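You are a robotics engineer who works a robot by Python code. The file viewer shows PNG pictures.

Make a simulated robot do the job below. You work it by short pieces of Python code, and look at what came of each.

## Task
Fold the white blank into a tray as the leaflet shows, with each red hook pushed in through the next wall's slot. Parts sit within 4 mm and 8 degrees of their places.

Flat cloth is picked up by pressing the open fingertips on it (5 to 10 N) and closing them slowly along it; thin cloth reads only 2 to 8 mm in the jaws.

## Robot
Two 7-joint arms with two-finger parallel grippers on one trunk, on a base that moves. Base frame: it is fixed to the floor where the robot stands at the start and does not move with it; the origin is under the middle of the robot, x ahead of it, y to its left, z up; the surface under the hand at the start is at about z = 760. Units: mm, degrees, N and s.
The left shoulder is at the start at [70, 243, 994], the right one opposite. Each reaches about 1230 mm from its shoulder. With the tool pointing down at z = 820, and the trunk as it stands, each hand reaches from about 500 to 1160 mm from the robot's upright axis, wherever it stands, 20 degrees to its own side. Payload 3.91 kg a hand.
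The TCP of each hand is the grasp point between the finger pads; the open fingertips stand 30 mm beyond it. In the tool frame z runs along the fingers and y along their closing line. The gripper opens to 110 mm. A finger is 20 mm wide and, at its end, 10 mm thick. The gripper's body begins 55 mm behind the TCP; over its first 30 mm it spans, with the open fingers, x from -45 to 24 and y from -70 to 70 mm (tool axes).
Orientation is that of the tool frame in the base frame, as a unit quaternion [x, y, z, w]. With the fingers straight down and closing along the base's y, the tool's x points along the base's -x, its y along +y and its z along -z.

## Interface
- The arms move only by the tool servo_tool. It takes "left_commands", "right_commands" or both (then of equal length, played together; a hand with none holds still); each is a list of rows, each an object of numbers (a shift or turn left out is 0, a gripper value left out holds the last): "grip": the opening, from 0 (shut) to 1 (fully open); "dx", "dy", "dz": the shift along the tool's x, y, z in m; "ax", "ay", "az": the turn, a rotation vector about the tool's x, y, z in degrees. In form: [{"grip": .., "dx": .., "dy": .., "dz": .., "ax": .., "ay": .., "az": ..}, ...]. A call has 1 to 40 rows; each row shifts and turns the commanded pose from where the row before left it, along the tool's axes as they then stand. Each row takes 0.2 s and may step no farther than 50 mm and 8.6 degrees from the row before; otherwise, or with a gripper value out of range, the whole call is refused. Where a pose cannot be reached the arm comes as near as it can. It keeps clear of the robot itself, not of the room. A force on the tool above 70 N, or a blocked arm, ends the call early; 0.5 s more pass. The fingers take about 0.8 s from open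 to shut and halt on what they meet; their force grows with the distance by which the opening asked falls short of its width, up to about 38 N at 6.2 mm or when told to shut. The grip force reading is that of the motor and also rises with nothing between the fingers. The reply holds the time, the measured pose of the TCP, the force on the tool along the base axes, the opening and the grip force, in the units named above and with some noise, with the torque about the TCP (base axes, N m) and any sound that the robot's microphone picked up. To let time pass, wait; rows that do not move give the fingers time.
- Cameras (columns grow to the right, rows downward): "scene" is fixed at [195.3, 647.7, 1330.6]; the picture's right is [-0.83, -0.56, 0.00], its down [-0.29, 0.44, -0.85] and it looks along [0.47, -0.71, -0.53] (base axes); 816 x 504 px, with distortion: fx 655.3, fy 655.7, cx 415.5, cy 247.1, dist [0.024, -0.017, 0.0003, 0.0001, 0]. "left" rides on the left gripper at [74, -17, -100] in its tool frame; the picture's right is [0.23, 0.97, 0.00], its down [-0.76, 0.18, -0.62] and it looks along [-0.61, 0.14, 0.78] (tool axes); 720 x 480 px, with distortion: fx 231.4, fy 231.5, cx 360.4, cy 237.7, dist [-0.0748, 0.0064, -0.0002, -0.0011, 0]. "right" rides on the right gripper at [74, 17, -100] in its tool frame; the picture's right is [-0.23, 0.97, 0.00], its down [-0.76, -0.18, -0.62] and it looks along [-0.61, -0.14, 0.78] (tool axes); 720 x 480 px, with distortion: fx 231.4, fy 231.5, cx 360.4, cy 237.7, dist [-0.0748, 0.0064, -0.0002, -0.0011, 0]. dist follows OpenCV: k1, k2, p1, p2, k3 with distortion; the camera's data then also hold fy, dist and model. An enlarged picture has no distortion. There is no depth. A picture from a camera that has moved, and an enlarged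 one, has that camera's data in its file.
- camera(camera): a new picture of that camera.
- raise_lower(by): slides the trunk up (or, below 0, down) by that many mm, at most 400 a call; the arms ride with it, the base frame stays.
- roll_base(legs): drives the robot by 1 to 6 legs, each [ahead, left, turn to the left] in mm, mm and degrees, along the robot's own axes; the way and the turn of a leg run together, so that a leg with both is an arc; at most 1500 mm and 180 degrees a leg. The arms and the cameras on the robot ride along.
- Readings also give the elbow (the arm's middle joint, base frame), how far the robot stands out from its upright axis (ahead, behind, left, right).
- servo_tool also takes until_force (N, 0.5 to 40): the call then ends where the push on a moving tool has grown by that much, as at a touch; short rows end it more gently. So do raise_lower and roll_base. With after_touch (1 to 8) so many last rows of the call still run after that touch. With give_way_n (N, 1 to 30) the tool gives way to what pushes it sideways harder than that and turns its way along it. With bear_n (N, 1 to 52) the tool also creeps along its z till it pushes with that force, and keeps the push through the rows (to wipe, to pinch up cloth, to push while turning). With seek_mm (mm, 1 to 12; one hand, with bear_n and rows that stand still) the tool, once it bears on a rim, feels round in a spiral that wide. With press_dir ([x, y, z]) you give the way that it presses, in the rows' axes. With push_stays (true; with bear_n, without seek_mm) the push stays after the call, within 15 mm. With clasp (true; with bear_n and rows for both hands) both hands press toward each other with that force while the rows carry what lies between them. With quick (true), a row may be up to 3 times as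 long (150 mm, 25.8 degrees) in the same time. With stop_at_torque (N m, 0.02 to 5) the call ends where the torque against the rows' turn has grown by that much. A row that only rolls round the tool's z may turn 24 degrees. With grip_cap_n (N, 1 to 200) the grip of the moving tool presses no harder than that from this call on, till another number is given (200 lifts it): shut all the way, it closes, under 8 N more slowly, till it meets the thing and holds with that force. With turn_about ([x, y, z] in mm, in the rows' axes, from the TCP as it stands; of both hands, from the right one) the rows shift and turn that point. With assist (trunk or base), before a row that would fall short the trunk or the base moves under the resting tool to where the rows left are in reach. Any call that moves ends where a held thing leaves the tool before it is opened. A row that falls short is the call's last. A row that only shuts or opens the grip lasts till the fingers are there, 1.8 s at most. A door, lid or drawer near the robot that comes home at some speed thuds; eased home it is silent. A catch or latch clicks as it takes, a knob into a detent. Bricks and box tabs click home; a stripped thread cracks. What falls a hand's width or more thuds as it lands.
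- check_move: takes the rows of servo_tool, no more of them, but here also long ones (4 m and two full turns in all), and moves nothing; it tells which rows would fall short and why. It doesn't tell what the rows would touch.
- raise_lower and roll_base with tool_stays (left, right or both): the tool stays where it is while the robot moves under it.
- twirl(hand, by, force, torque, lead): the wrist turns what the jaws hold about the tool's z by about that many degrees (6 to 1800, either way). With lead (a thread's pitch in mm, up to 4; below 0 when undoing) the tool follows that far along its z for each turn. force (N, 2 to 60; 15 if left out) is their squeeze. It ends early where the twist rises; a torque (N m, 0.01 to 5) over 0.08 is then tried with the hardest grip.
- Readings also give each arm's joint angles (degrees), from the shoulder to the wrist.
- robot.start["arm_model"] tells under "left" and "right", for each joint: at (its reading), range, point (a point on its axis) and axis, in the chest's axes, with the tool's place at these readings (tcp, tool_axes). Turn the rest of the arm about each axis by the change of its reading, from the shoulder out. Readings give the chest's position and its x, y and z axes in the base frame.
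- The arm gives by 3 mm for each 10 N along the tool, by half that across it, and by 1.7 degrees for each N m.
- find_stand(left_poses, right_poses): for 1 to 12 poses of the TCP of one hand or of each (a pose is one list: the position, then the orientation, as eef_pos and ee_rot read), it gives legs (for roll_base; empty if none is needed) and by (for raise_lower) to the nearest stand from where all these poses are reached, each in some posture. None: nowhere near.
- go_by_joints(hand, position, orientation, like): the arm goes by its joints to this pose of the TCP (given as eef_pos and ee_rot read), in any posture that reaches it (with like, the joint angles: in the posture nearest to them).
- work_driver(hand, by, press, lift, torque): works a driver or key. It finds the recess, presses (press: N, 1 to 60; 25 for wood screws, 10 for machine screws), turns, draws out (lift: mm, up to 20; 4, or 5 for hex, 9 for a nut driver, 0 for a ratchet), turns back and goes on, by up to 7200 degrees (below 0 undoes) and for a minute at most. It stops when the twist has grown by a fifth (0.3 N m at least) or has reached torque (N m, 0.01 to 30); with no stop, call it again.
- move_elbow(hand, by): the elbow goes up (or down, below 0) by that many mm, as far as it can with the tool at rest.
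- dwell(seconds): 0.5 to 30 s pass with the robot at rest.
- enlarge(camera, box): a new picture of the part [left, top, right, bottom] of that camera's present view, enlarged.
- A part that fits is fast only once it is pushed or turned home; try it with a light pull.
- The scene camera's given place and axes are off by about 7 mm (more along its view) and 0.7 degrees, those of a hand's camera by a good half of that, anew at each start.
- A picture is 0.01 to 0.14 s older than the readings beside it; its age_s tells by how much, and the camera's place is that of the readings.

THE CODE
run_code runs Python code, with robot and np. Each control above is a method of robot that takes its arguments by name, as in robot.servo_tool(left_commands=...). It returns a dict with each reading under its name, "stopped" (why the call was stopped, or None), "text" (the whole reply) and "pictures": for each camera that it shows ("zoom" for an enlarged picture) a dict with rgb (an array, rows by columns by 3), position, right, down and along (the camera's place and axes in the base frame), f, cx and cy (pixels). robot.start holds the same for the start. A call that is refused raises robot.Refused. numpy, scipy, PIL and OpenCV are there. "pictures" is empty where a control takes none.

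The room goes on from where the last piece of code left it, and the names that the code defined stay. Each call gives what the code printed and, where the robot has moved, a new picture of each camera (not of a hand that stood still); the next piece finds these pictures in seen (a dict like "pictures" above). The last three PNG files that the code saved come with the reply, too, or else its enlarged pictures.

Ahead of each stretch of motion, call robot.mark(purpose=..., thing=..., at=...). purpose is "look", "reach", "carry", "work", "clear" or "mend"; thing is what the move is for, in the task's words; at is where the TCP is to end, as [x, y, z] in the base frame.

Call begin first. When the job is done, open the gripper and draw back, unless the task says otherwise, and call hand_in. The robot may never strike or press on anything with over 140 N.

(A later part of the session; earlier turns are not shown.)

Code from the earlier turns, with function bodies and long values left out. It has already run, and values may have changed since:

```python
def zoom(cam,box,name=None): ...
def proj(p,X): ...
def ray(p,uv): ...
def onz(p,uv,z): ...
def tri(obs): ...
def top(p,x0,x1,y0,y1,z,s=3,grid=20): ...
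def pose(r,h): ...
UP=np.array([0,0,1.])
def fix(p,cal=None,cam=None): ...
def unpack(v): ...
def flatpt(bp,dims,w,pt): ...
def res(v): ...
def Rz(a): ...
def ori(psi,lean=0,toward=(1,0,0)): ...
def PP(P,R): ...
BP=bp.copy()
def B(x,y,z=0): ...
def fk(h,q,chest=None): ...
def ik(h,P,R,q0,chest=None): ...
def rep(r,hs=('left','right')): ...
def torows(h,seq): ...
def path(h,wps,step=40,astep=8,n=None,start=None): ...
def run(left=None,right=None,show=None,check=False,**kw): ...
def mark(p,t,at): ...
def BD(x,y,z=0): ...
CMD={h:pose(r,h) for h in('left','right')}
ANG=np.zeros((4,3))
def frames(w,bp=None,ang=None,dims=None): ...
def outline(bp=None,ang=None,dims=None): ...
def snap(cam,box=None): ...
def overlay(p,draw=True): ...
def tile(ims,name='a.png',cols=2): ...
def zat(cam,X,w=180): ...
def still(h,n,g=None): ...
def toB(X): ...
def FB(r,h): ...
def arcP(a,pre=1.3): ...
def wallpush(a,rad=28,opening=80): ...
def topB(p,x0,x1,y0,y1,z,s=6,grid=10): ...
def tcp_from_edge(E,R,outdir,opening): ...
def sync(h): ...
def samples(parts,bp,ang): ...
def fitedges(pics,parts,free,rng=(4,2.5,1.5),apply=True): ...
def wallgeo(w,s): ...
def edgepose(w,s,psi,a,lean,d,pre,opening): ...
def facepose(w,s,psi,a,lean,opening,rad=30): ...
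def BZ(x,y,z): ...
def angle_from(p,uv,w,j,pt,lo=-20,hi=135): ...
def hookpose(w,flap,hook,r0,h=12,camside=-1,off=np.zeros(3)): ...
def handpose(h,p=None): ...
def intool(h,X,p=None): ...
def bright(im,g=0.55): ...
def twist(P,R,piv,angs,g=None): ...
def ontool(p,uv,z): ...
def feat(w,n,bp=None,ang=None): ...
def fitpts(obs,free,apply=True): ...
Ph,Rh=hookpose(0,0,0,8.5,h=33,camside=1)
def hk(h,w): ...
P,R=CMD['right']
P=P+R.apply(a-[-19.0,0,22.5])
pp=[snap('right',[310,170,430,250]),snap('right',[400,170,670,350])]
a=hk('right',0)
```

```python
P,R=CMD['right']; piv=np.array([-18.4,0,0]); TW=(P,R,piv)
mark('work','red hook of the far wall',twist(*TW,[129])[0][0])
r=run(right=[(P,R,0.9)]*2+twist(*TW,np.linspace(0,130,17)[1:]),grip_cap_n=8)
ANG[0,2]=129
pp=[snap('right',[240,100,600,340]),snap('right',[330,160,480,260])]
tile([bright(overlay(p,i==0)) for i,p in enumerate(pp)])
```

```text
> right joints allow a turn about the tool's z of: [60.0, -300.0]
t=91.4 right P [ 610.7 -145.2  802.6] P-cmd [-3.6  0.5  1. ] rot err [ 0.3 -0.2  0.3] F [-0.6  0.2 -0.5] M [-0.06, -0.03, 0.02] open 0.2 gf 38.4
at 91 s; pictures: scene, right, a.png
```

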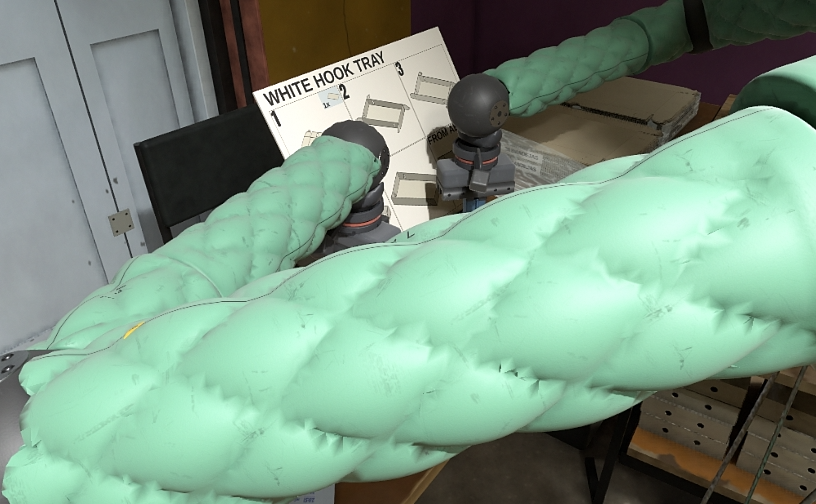

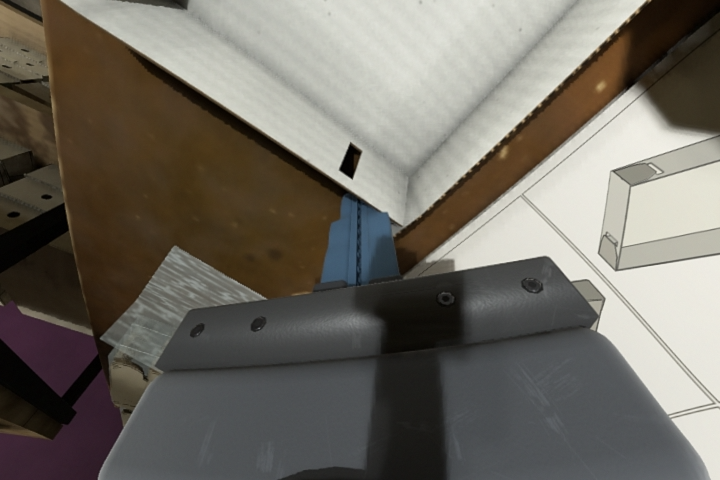

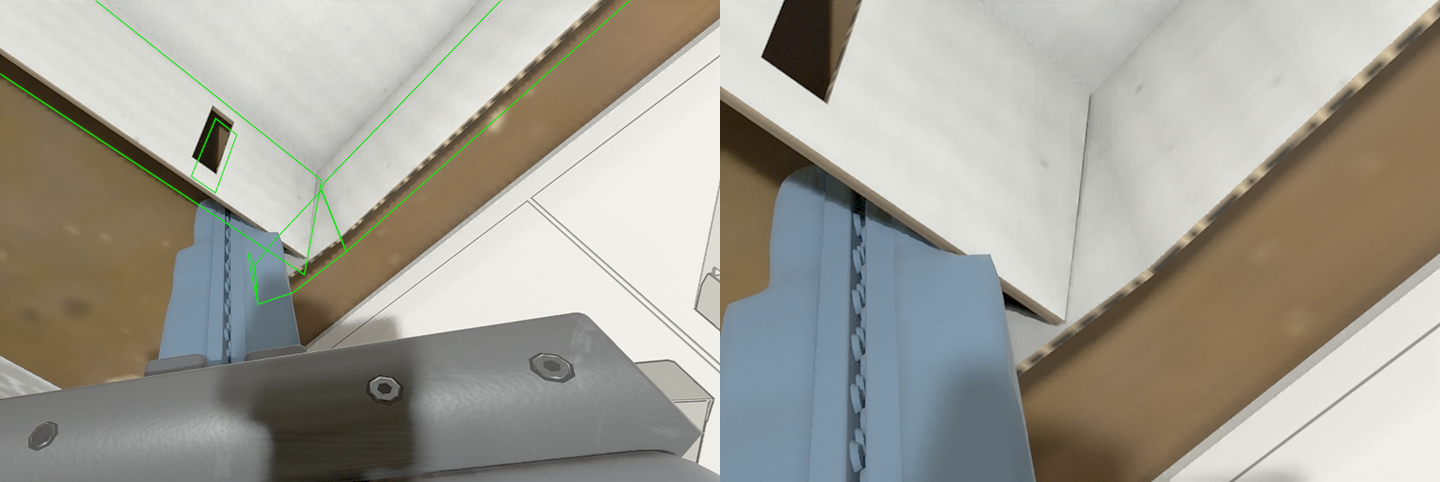

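```python
def release(h,TW,sgn):
    P,R,piv=TW; u=-R.apply([0,0,1])
    seq=twist(*TW,[122,114,106,98,90,82],16)
    return [(s[0]+u*d+s[1].apply([0,y*sgn,0]),s[1],s[2]) for s,d,y in zip(seq,(0,0,0,8,22,35),(0,1,2,3,3,3))]
seq=release('right',TW,-1)
mark('clear','red hook of the far wall',seq[-1][0])
r=run(right=seq)
ANG[0,2]=68
pp=[snap('right',[240,60,600,300]),snap('right',[320,190,470,290])]
tile([bright(overlay(p,i==0)) for i,p in enumerate(pp)])
```

```text
> right joints allow a turn about the tool's z of: [120.0, -240.0]
t=93.0 right P [ 605.8 -163.1  839.6] P-cmd [-3.4 -0.5  3. ] rot err [ 0.2 -0.2  0.1] F [ 0.1 -0.3  0.3] M [0.03, 0.01, 0.01] open 16.2 gf 0.1
at 93 s; pictures: scene, right, a.png
```

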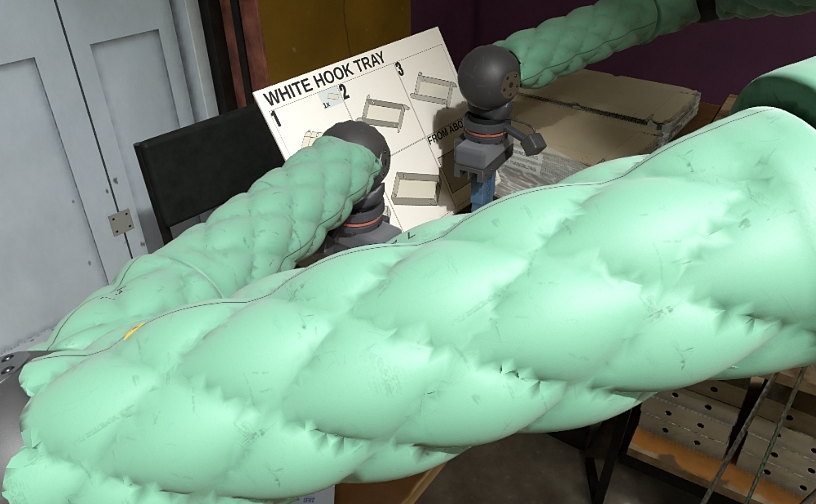

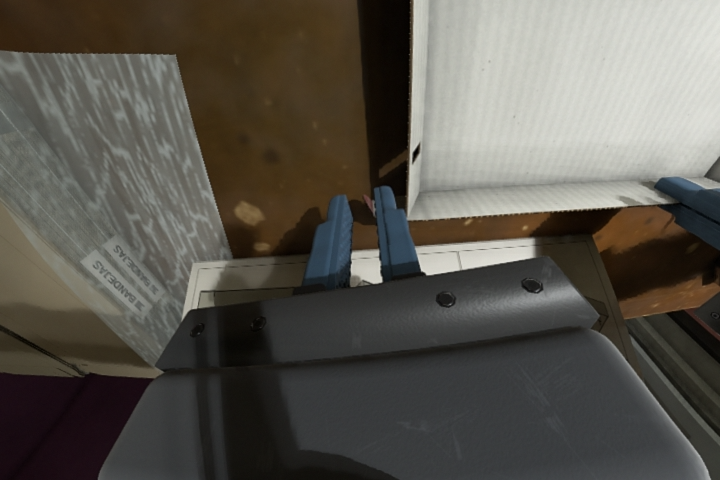

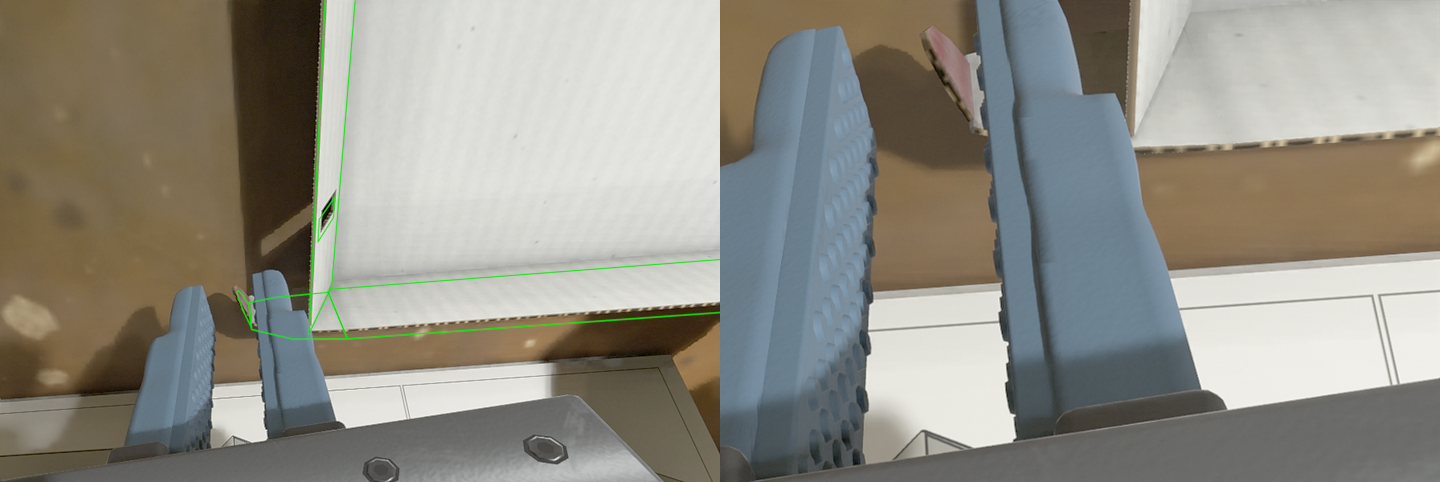

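```python
fitpts([(pp[1],0,dict(hl=(251,56),hh=(254,130),tip=(207,32))),(pp[1],1,dict(corner=(412,133),root=(470,13))),(pp[0],0,dict(ft=(346,329)))],['x','y',(1,0),(0,1),(0,2)])
i0=bright(overlay(pp[1]))
fitedges([pp[0],snap('right',[480,120,720,280])],[(0,'wall'),(1,'wall'),(1,'slot')],['x','y','yaw'],rng=(3,1.5))
CMD['right']=(handpose('right')[0],CMD['right'][1])
Rg=ori(BP[3]+90); Pg=B(76.4,-70,47)
mark('reach','far wall of the blank',Pg)
r=run(right=path('right',[(B(76,-74,82),Rg,24),(B(76.4,-70,66),Rg),(Pg,Rg)],step=14))
pp=[snap('right',[240,0,600,240])]
fitedges(pp,[0,1],['x','y','yaw'],rng=(3,1.5))
print(toB(handpose('right')[0]))
tile([i0,bright(overlay(pp[0]))])
```

```text
rms 0.43 BP [564.2  28.3 761.8  -4.7] ANG [[90.0, -1.0, 64.0], [66.0, 0.0, 68.0], [70.0, 0.0, 0.0], [63.0, 0.0, 0.0]]
fit n 78 med 0.16 d [-1.   0.1  0.1] BP [563.2  28.4 761.8  -4.6] ANG [[90.0, -1.0, 64.0], [66.0, 0.0, 68.0], [70.0, 0.0, 0.0], [63.0, 0.0, 0.0]]
  > right joints allow a turn about the tool's z of: [200.0, -170.0]
t=96.5 right P [633.2 -45.4 809.2] P-cmd [-0.6  2.   0.4] rot err [ 0.   0.2 -0.1] F [-0.2  0.2 -0.6] M [-0.01, 0.01, 0.0] open 24.3 gf 0.0
fit n 23 med 0.06 d [ 1.   0.8 -0.1] BP [564.2  29.2 761.8  -4.6] ANG [[90.0, -1.0, 64.0], [66.0, 0.0, 68.0], [70.0, 0.0, 0.0], [63.0, 0.0, 0.0]]
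[ 77.3 -68.6  47.3]
at 96 s; pictures: scene, right, a.png
```

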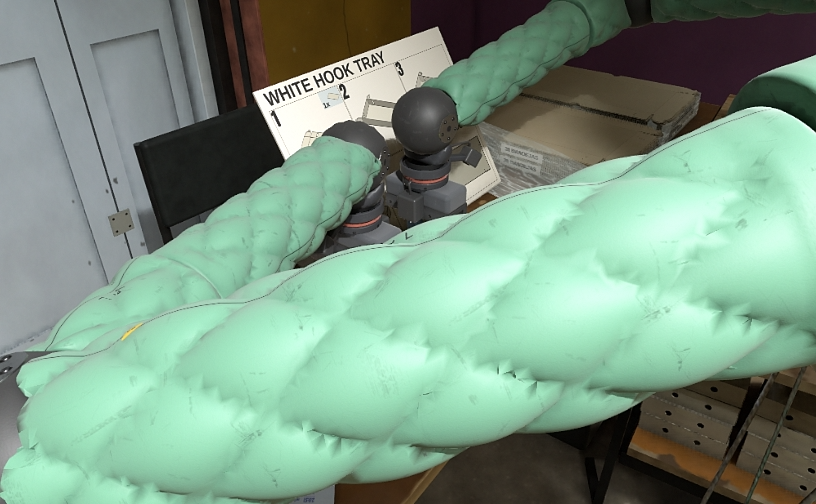

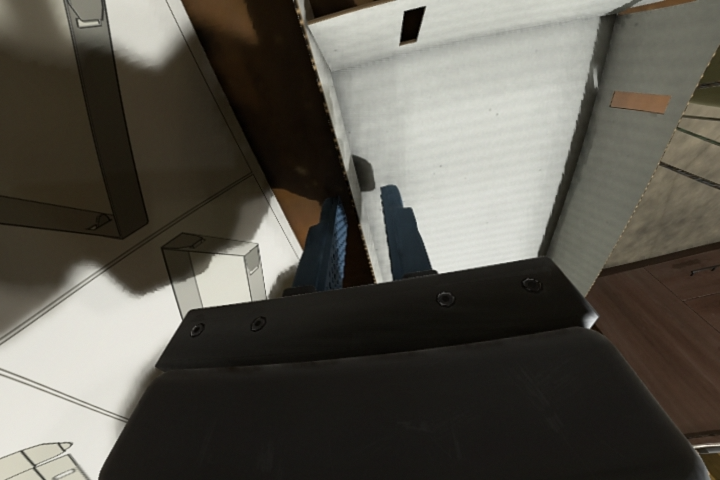

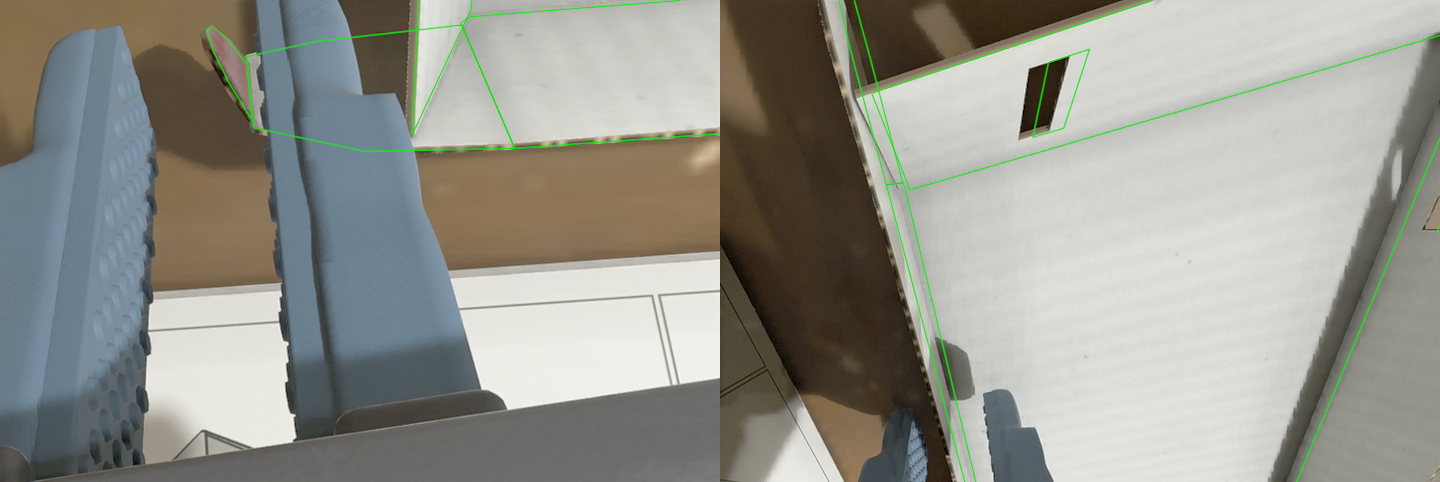

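```python
fitpts([(pp[0],1,dict(si_n=(299,139),si_f=(329,130),so_n=(309,69),so_f=(349,56),corner=(137,97)))],['x','y',(1,0)])
d=toB(handpose('right')[0]);print(d)
P,R=CMD['right'];P=P+BD(76.2-d[0],0)
r=run(right=[(P,R,None),(P,R,0),(P,R,0)],grip_cap_n=200,show=['left','right'])
ANG[0,1]=0; BP[:]=[565.5,28,760.8,-4.7]
CMD['left']=(handpose('left')[0],CMD['left'][1]);Pl,Rl=CMD['left']
Ph,Rh=hookpose(2,0,0,9,h=33,camside=1)
mark('reach','red hook of the near wall',hookpose(2,0,0,9,camside=1)[0])
seq=[(Pl,Rl,20)]+path('left',[(Pl+UP*34+BD(-6,4),Rl),(B(-80,192,80),ori(BP[3]-90,15,BD(-1,0))),(Ph,Rh)],step=30)
run(left=seq+[hookpose(2,0,a,9,camside=1)+(None,) for a in (0,40,80,130)],check=True)
```

```text
rms 0.29 BP [567.8  28.5 761.8  -4.6] ANG [[90.0, -1.0, 64.0], [67.0, 0.0, 68.0], [70.0, 0.0, 0.0], [63.0, 0.0, 0.0]]
[ 73.6 -68.2  47.3]
  > right joints allow a turn about the tool's z of: [200.0, -170.0]
t=97.5 left P [647.8  93.8 807.2] P-cmd [0.  0.6 0.6] rot err [-0.2  0.   0.1] F [ 0.7 -0.4  4.5] M [0.08, 0.02, 0.06] open 0.1 gf 38.6
t=97.5 right P [636.5 -44.  807.7] P-cmd [ 0.1  3.6 -1.1] rot err [ 0.   0.  -0.2] F [-1.1 -0.5  1.3] M [-0.01, 0.08, -0.01] open 0.0 gf 37.2
every row is in reach
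at 98 s; pictures: scene, right
```

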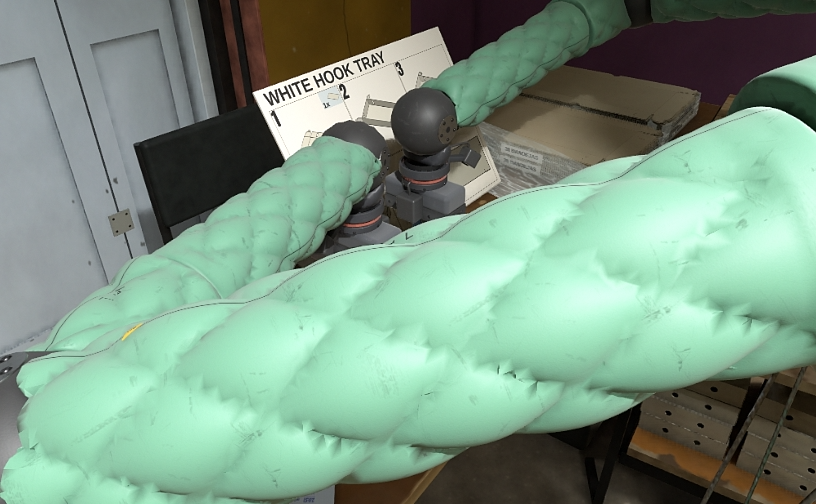

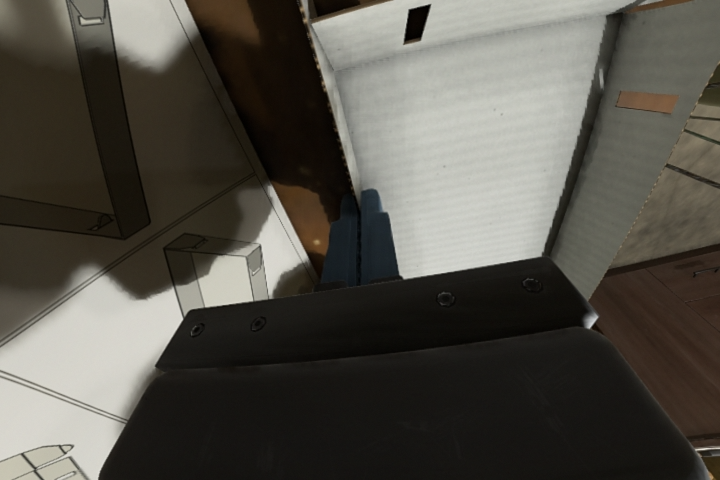

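```python
r=run(left=seq)
pp=[snap('left',[60,150,420,390]),snap('left',[300,170,420,250])]
tile([bright(overlay(p)) for i,p in enumerate(pp)]);a=hk('left',2)
```

```text
> left joints allow a turn about the tool's z of: [180.0, -270.0]
t=101.2 left P [485.7 236.5 820. ] P-cmd [ 1.1  1.3 -0. ] rot err [-0.2 -0.1  0.1] F [0.5 0.5 0. ] M [-0.03, -0.03, 0.01] open 20.4 gf 0.0
hinge [-21.5  -1.2  43.6] tip [-7.8 -1.2 43.6]
at 101 s; pictures: scene, left, a.png
```

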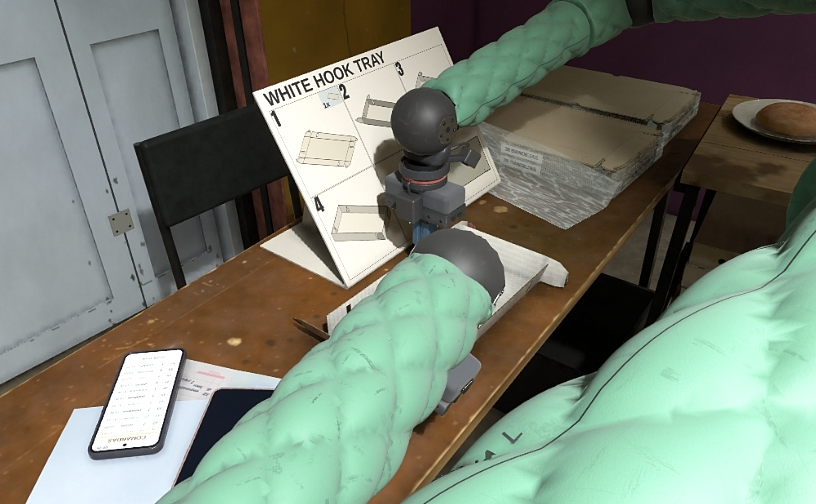

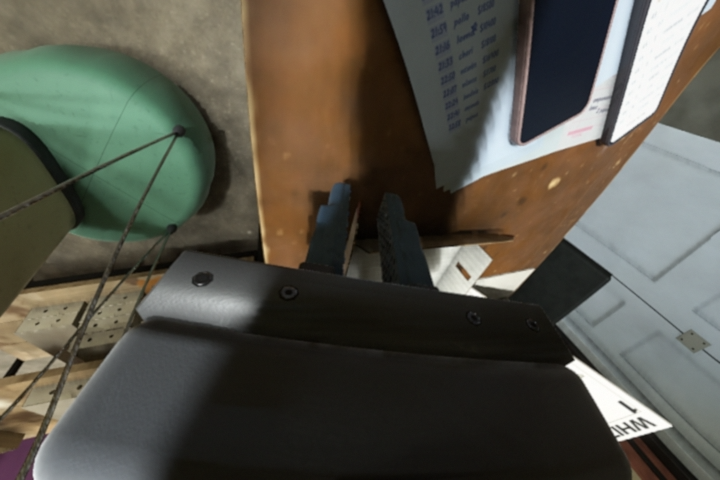

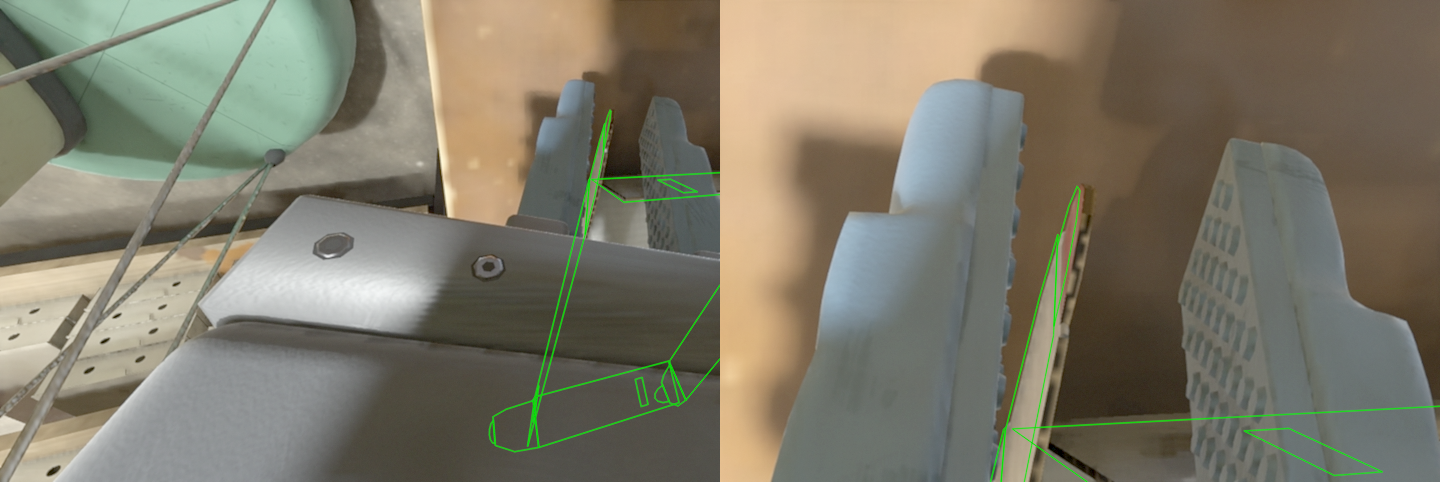

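```python
a=a+[0,1.0,0]
P,R=CMD['left']; P=P+R.apply(a-[-19.0,0,22])
r=run(left=path('left',[(P,R,14)],step=7.5))
pp=[snap('left',[300,170,420,250]),snap('left',[380,200,560,320])]
tile([bright(overlay(p)) for p in pp]);a=hk('left',2)
```

```text
> left joints allow a turn about the tool's z of: [180.0, -270.0]
t=103.0 left P [493.2 231.4 799.7] P-cmd [ 1.7 -0.7  0. ] rot err [-0.3  0.1  0. ] F [0.3 0.1 0.7] M [0.01, 0.04, 0.02] open 13.9 gf 0.1
hinge [-16.3  -1.1  21.4] tip [-2.6 -1.1 21.3]
at 103 s; pictures: scene, left, a.png
```

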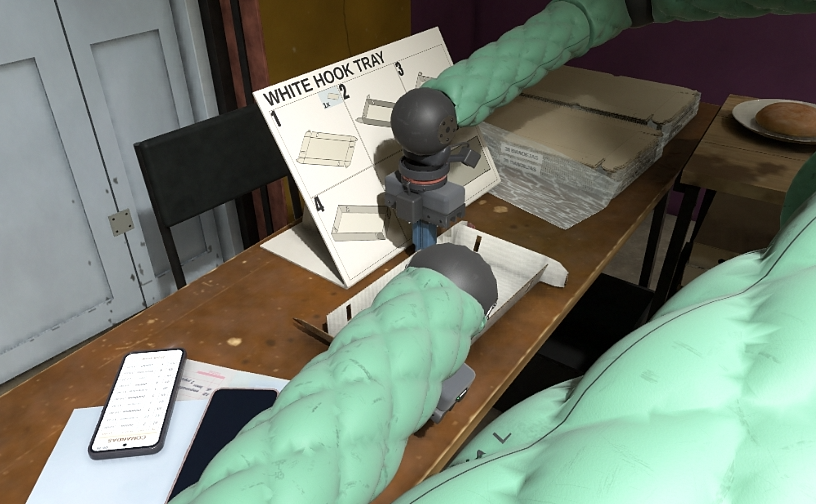

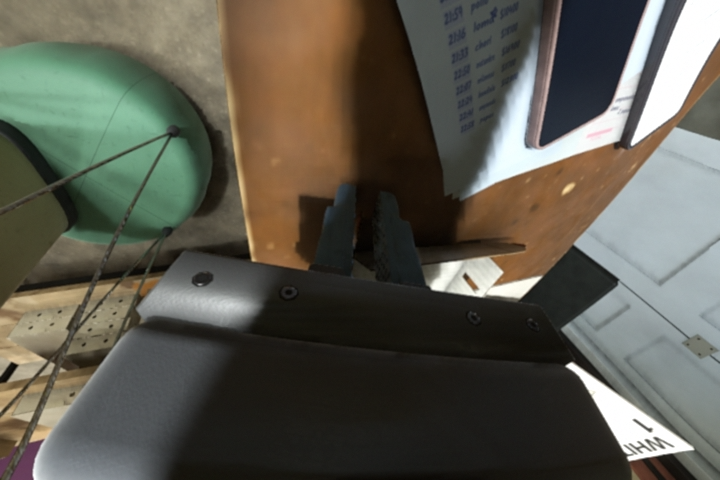

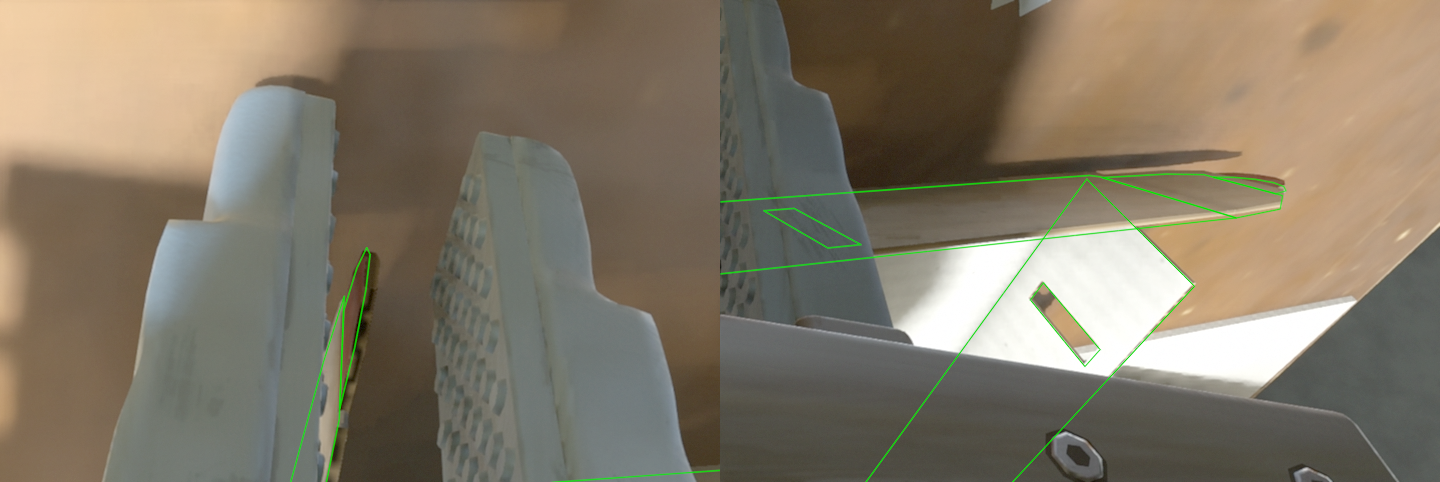

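```python
P,R=CMD['left']; P=P+R.apply([2.0,0,0])
r=run(left=[(P,R,None)])
pp=[snap('left',[300,170,420,250])]
tile([bright(overlay(pp[0])),bright(overlay(pp[0],False),.45)]);a=hk('left',2)
```

```text
> left joints allow a turn about the tool's z of: [180.0, -270.0]
t=103.6 left P [493.8 234.7 799.5] P-cmd [ 2.1  0.6 -0.2] rot err [-0.3  0.1  0. ] F [0.  0.7 0.7] M [-0.03, -0.01, -0.01] open 13.9 gf 0.0
hinge [-19.4  -1.3  20.9] tip [-5.7 -1.3 20.8]
at 104 s; pictures: scene, a.png
```

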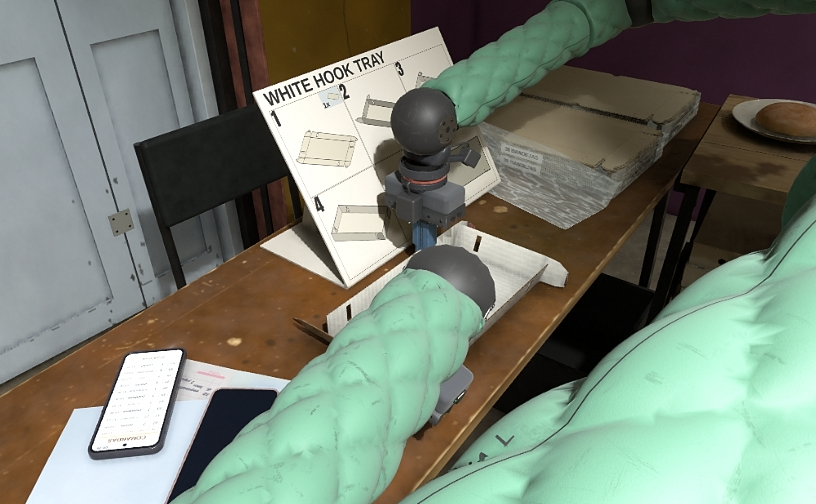

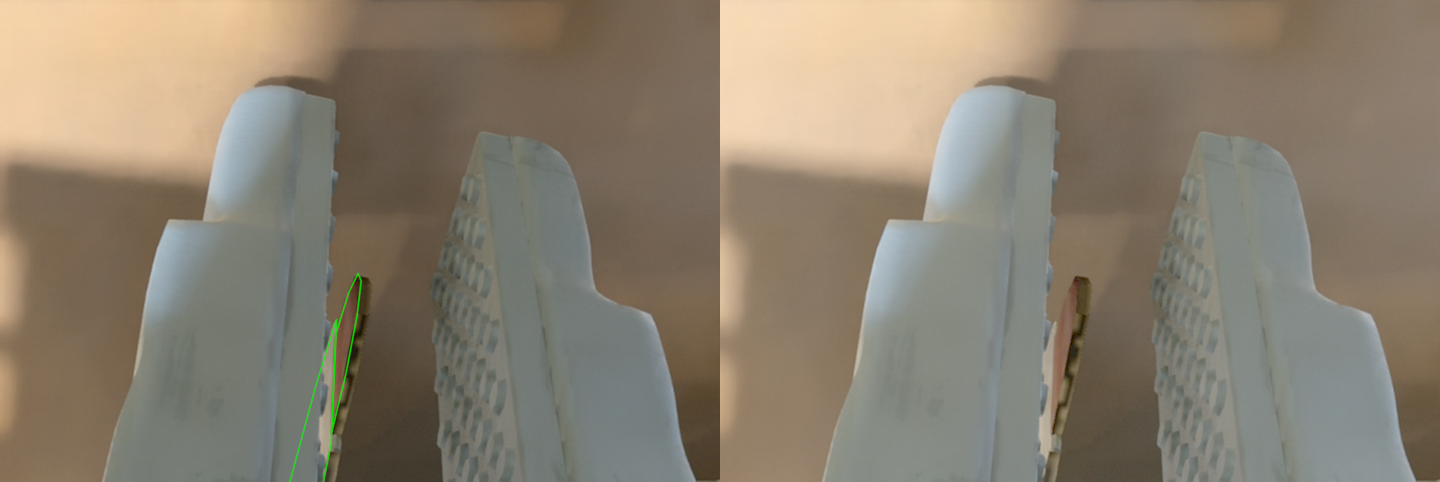

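```python
P,R=CMD['left']; piv=np.array([-19.6,-0.5,0]); TW=(P,R,piv)
mark('work','red hook of the near wall',twist(*TW,[130])[0][0])
r=run(left=[(P,R,1.0)]*2,grip_cap_n=8)
r=run(left=twist(*TW,np.linspace(0,131,17)[1:]))
ANG[2,2]=129
i0=bright(overlay(snap('left',[200,100,560,340])))
seq=release('left',TW,-1)
mark('clear','red hook of the near wall',seq[-1][0])
r=run(left=seq)
ANG[2,2]=68
pp=[snap('left',[300,170,450,270])]
tile([i0,bright(overlay(pp[0]))])
```

```text
> left joints allow a turn about the tool's z of: [180.0, -270.0]
t=104.6 left P [493.7 234.7 799.8] P-cmd [2.  0.6 0.1] rot err [-0.4  0.   0.2] F [-1.4  2.4  1.9] M [0.0, -0.04, 0.01] open 0.5 gf 38.2
  > left joints allow a turn about the tool's z of: [60.0, -360.0]
t=108.2 left P [502.7 199.9 804.9] P-cmd [ 0.6 -0.4  0.5] rot err [ 0.1 -0.1 -0.1] F [ 0.8  0.3 -1. ] M [0.03, -0.02, 0.03] open 0.5 gf 38.0
Traceback (most recent call last):
  File "code57", line 9, in <module>
    r=run(left=seq)
  File "code9", line 36, in run
    r=robot.servo_tool(**a,**kw)
Refused: row 1 steps farther than a row can; nothing moved
at 108 s; pictures: scene, left, 250_zoom.png
```

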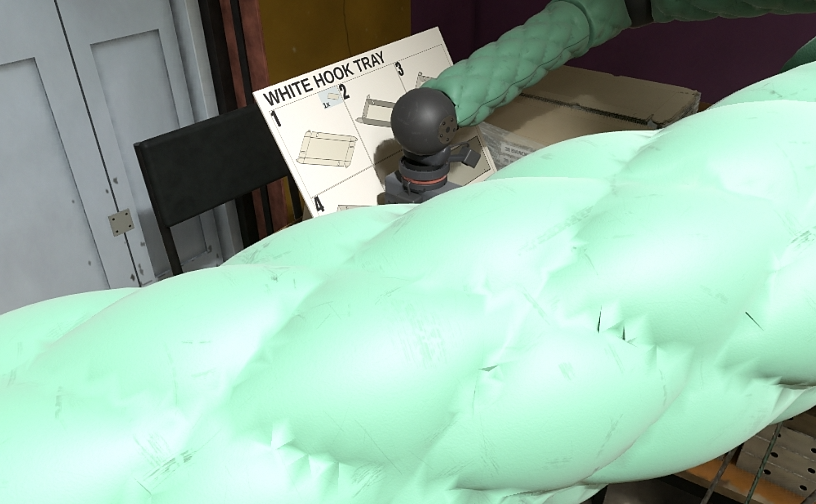

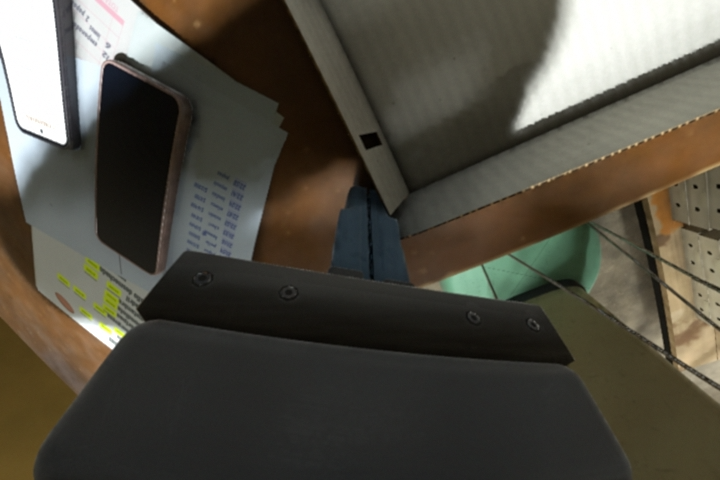

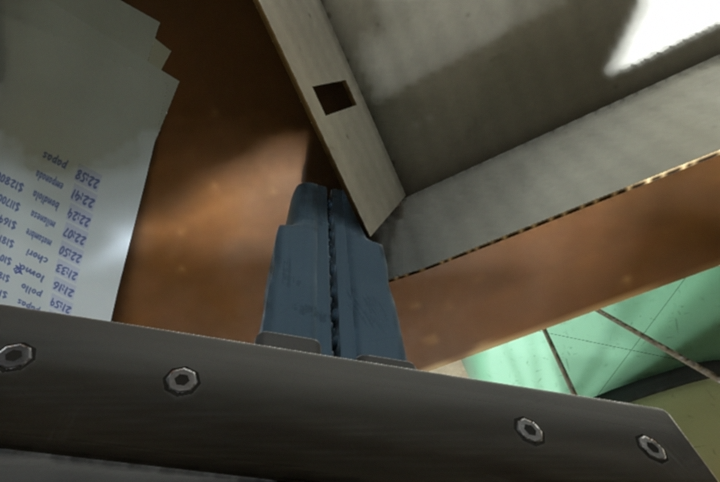

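```python
def release(h,TW,sgn):
    P,R,piv=TW; u=-R.apply([0,0,1])
    seq=twist(*TW,[123,114.6,106.2,97.8,89.4,81],16)
    return [(s[0]+u*d+s[1].apply([0,y*sgn,0]),s[1],s[2]) for s,d,y in zip(seq,(0,0,0,8,22,35),(0,1,2,3,3,3))]
seq=release('left',TW,-1)
r=run(left=seq)
ANG[2,2]=68
pp=[snap('left',[300,170,450,270])]
tile([bright(overlay(pp[0],False)),bright(overlay(pp[0]))]);print(r['left_joint angles'],r['left_elbow'])
```

```text
> left joints allow a turn about the tool's z of: [100.0, -330.0]
t=109.9 left P [497.6 221.3 839.1] P-cmd [1.6 1.7 0.3] rot err [-0.  -0.2  0. ] F [ 0.7 -0.3  0.2] M [0.0, 0.0, 0.03] open 16.3 gf 0.0
[74.8, 62.2, -106.4, 142.2, 40.7, -75.2, -86.8] [339.7, 701.9, 1140.6]
at 110 s; pictures: scene, left, a.png
```

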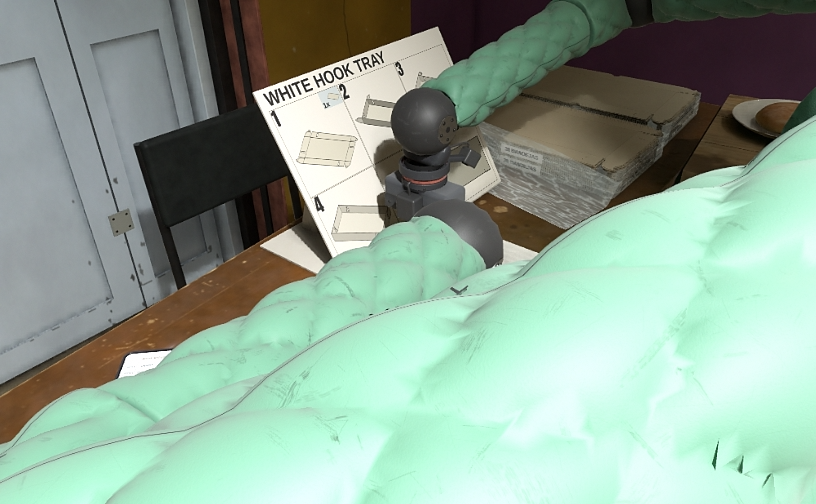

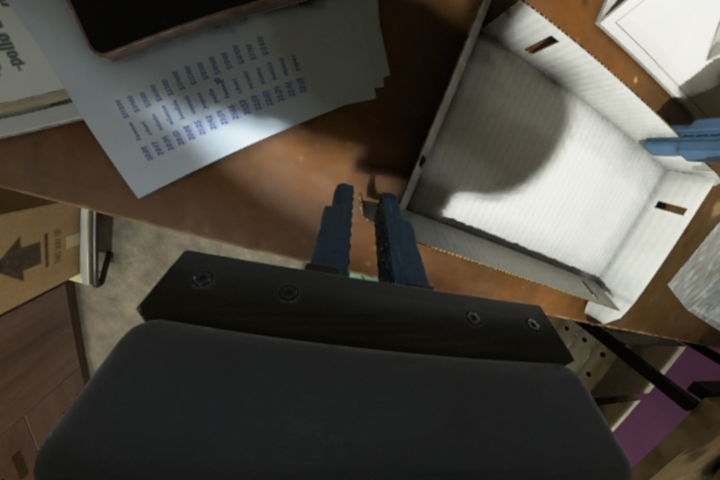

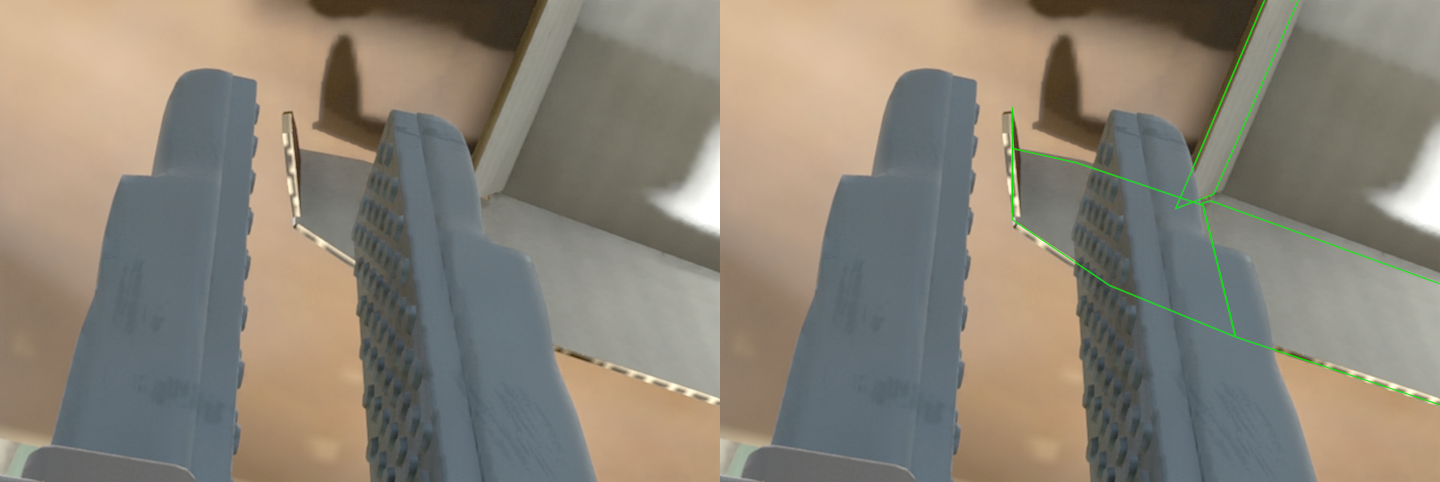

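```python
ANG[2,2]=64
CMD['left']=(handpose('left')[0],CMD['left'][1])
Ph,Rh=hookpose(3,0,0,9,h=33,camside=-1)
mark('reach','red hook of the left wall',hookpose(3,0,0,9)[0])
seq=path('left',[(B(25,184,84),ori(BP[3]-92,15,BD(-.5,1)),20),(B(122,178,78),Rz(-12)*Rh),(Ph,Rh)],step=12,astep=8.4)
run(left=seq+[hookpose(3,0,a,9)+(None,) for a in (0,40,80,130)],check=True)
r=run(left=seq)
pp=[snap('left',[160,0,520,240]),snap('left',[300,130,420,210])]
tile([bright(overlay(p)) for i,p in enumerate(pp)]);a=hk('left',3)
```

```text
every row is in reach
  > left joints allow a turn about the tool's z of: [210.0, -130.0]
t=114.9 left P [712.3 183.9 815. ] P-cmd [-1.9 -1.9 -1.9] rot err [ 0.2 -0.1 -0.1] F [-0.4 -0.1 -0.4] M [-0.01, -0.02, 0.0] open 20.3 gf 0.1
hinge [16.7  0.  42.7] tip [ 3.  -0.  42.7]
at 115 s; pictures: scene, left, a.png
```

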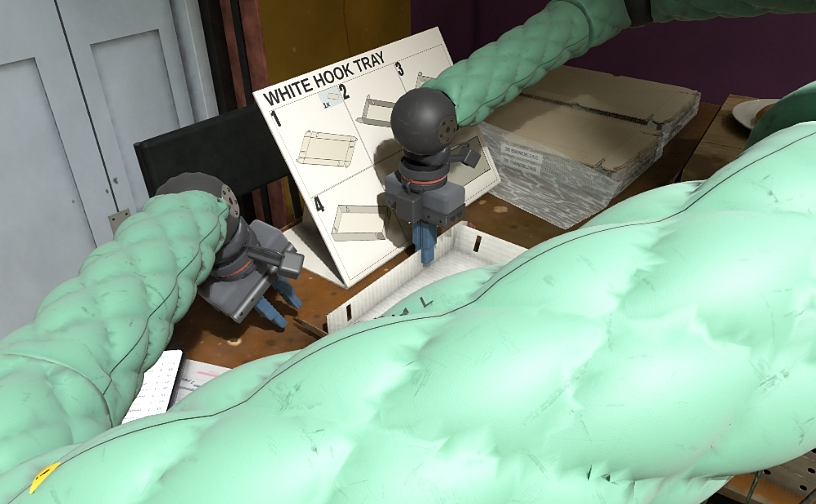

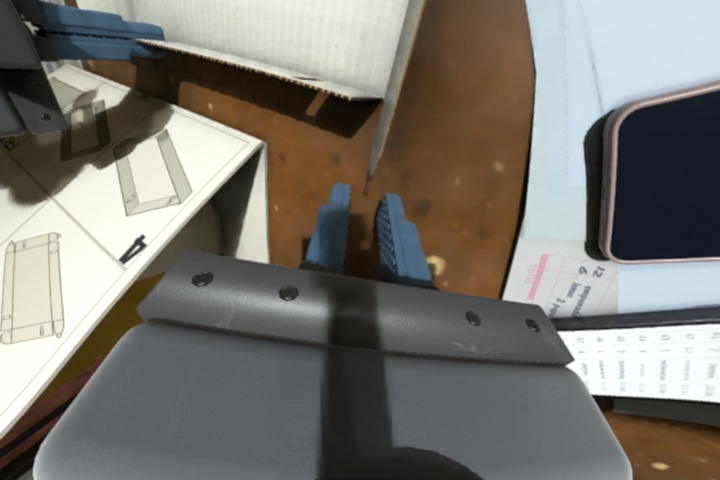

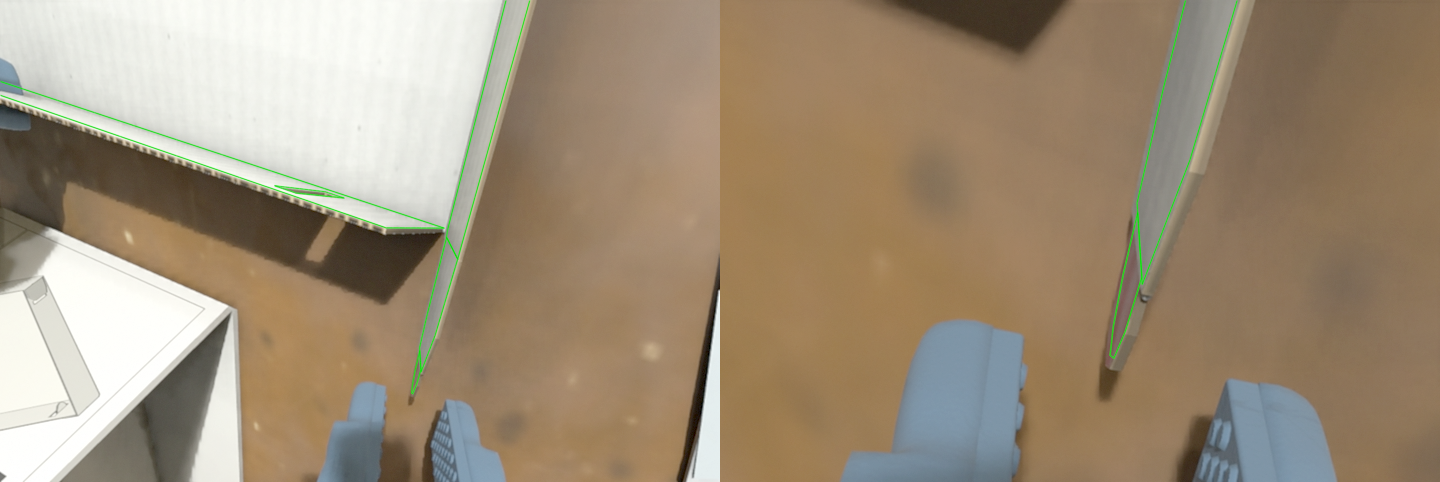

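```python
a=a+[-1.2,0.4,0]
P,R=CMD['left']; P=P+R.apply(a-[18.6,0,22])
r=run(left=path('left',[(P,R,14)],step=7.5))
pp=[snap('left',[160,0,520,240]),snap('left',[300,140,420,220])]
tile([bright(overlay(p)) for p in pp]);a=hk('left',3)
```

```text
> left joints allow a turn about the tool's z of: [210.0, -130.0]
t=115.9 left P [717.5 176.5 797.6] P-cmd [ 0.9 -0.  -0.7] rot err [-0.1  0.2 -0.1] F [-0.6  0.6  0.2] M [0.02, 0.01, -0.01] open 14.8 gf 0.0
hinge [21.8 -1.  22. ] tip [ 8.1 -1.  22. ]
at 116 s; pictures: scene, left, a.png
```

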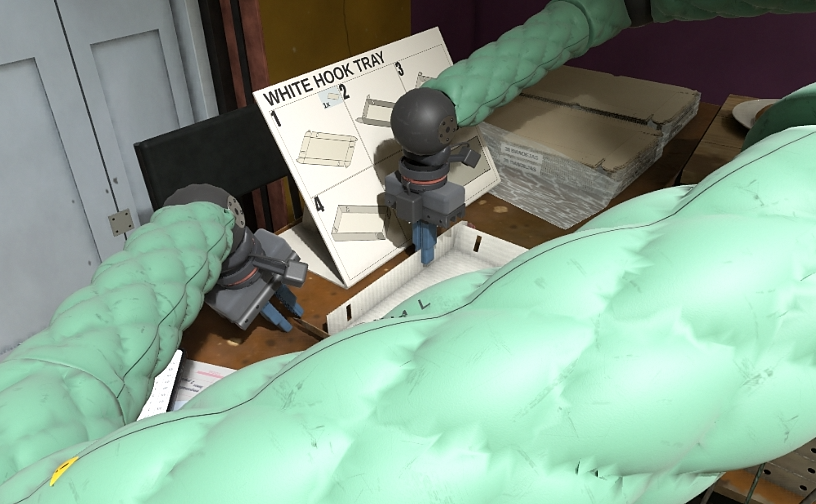

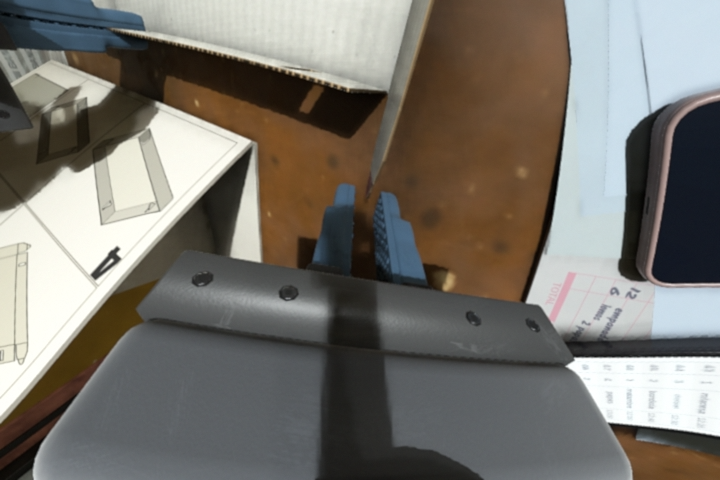

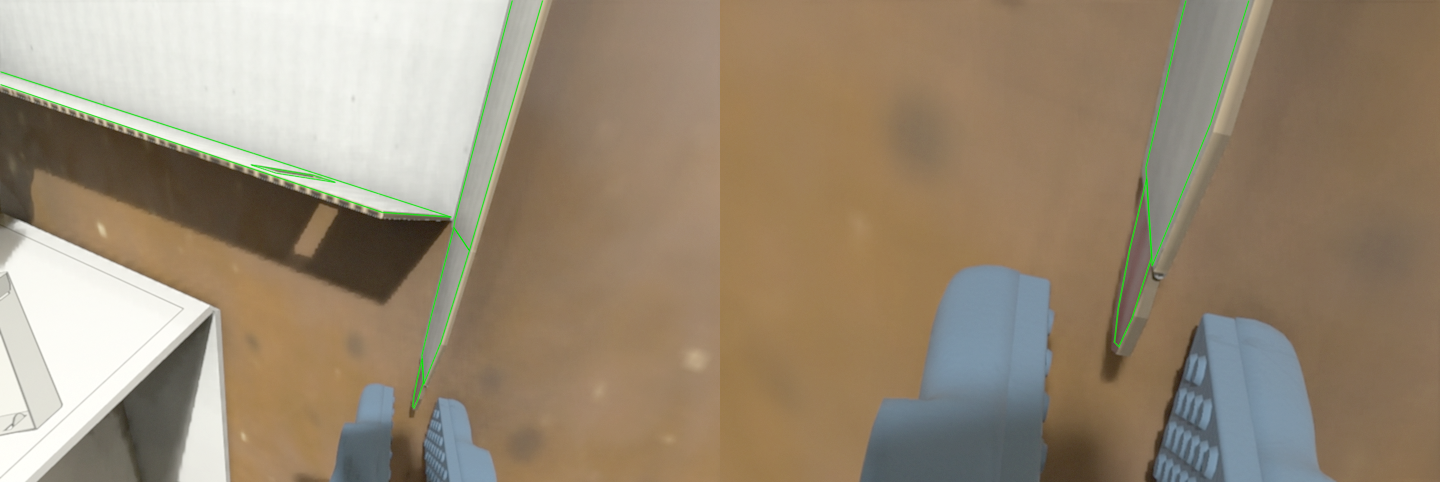

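```python
P,R=CMD['left']; P=P+R.apply([1.3,0,0])
r=run(left=[(P,R,None)]); a=hk('left',3)-[0.9,0,0]
if 17.5<a[0]<19.8:
    piv=np.array([a[0],0,0]); TW=(P,R,piv)
    mark('work','red hook of the left wall',twist(*TW,[131])[0][0])
    r=run(left=[(P,R,1.0)]*2+twist(*TW,np.linspace(0,131,17)[1:]))
    ANG[3,2]=129
    tile([bright(overlay(snap('left',[180,60,540,300]))),bright(overlay(snap('left',[290,150,410,230]),False))])
```

```text
> left joints allow a turn about the tool's z of: [210.0, -130.0]
t=116.3 left P [715.1 175.7 797.8] P-cmd [-0.2 -0.9 -0.5] rot err [-0.1  0.  -0. ] F [-0.4  0.1 -0.4] M [-0.01, -0.01, 0.02] open 14.8 gf 0.1
hinge [19.9  0.8 23.5] tip [ 6.2  0.8 23.5]
  > left joints allow a turn about the tool's z of: [80.0, -250.0]
t=121.0 left P [682.3 166.3 804.3] P-cmd [-0.6 -0.2 -0.5] rot err [-0.2 -0.3 -0.2] F [ 0.2 -0.5  0.8] M [0.0, 0.01, -0.02] open 0.9 gf 7.1
at 121 s; pictures: scene, left, a.png
```

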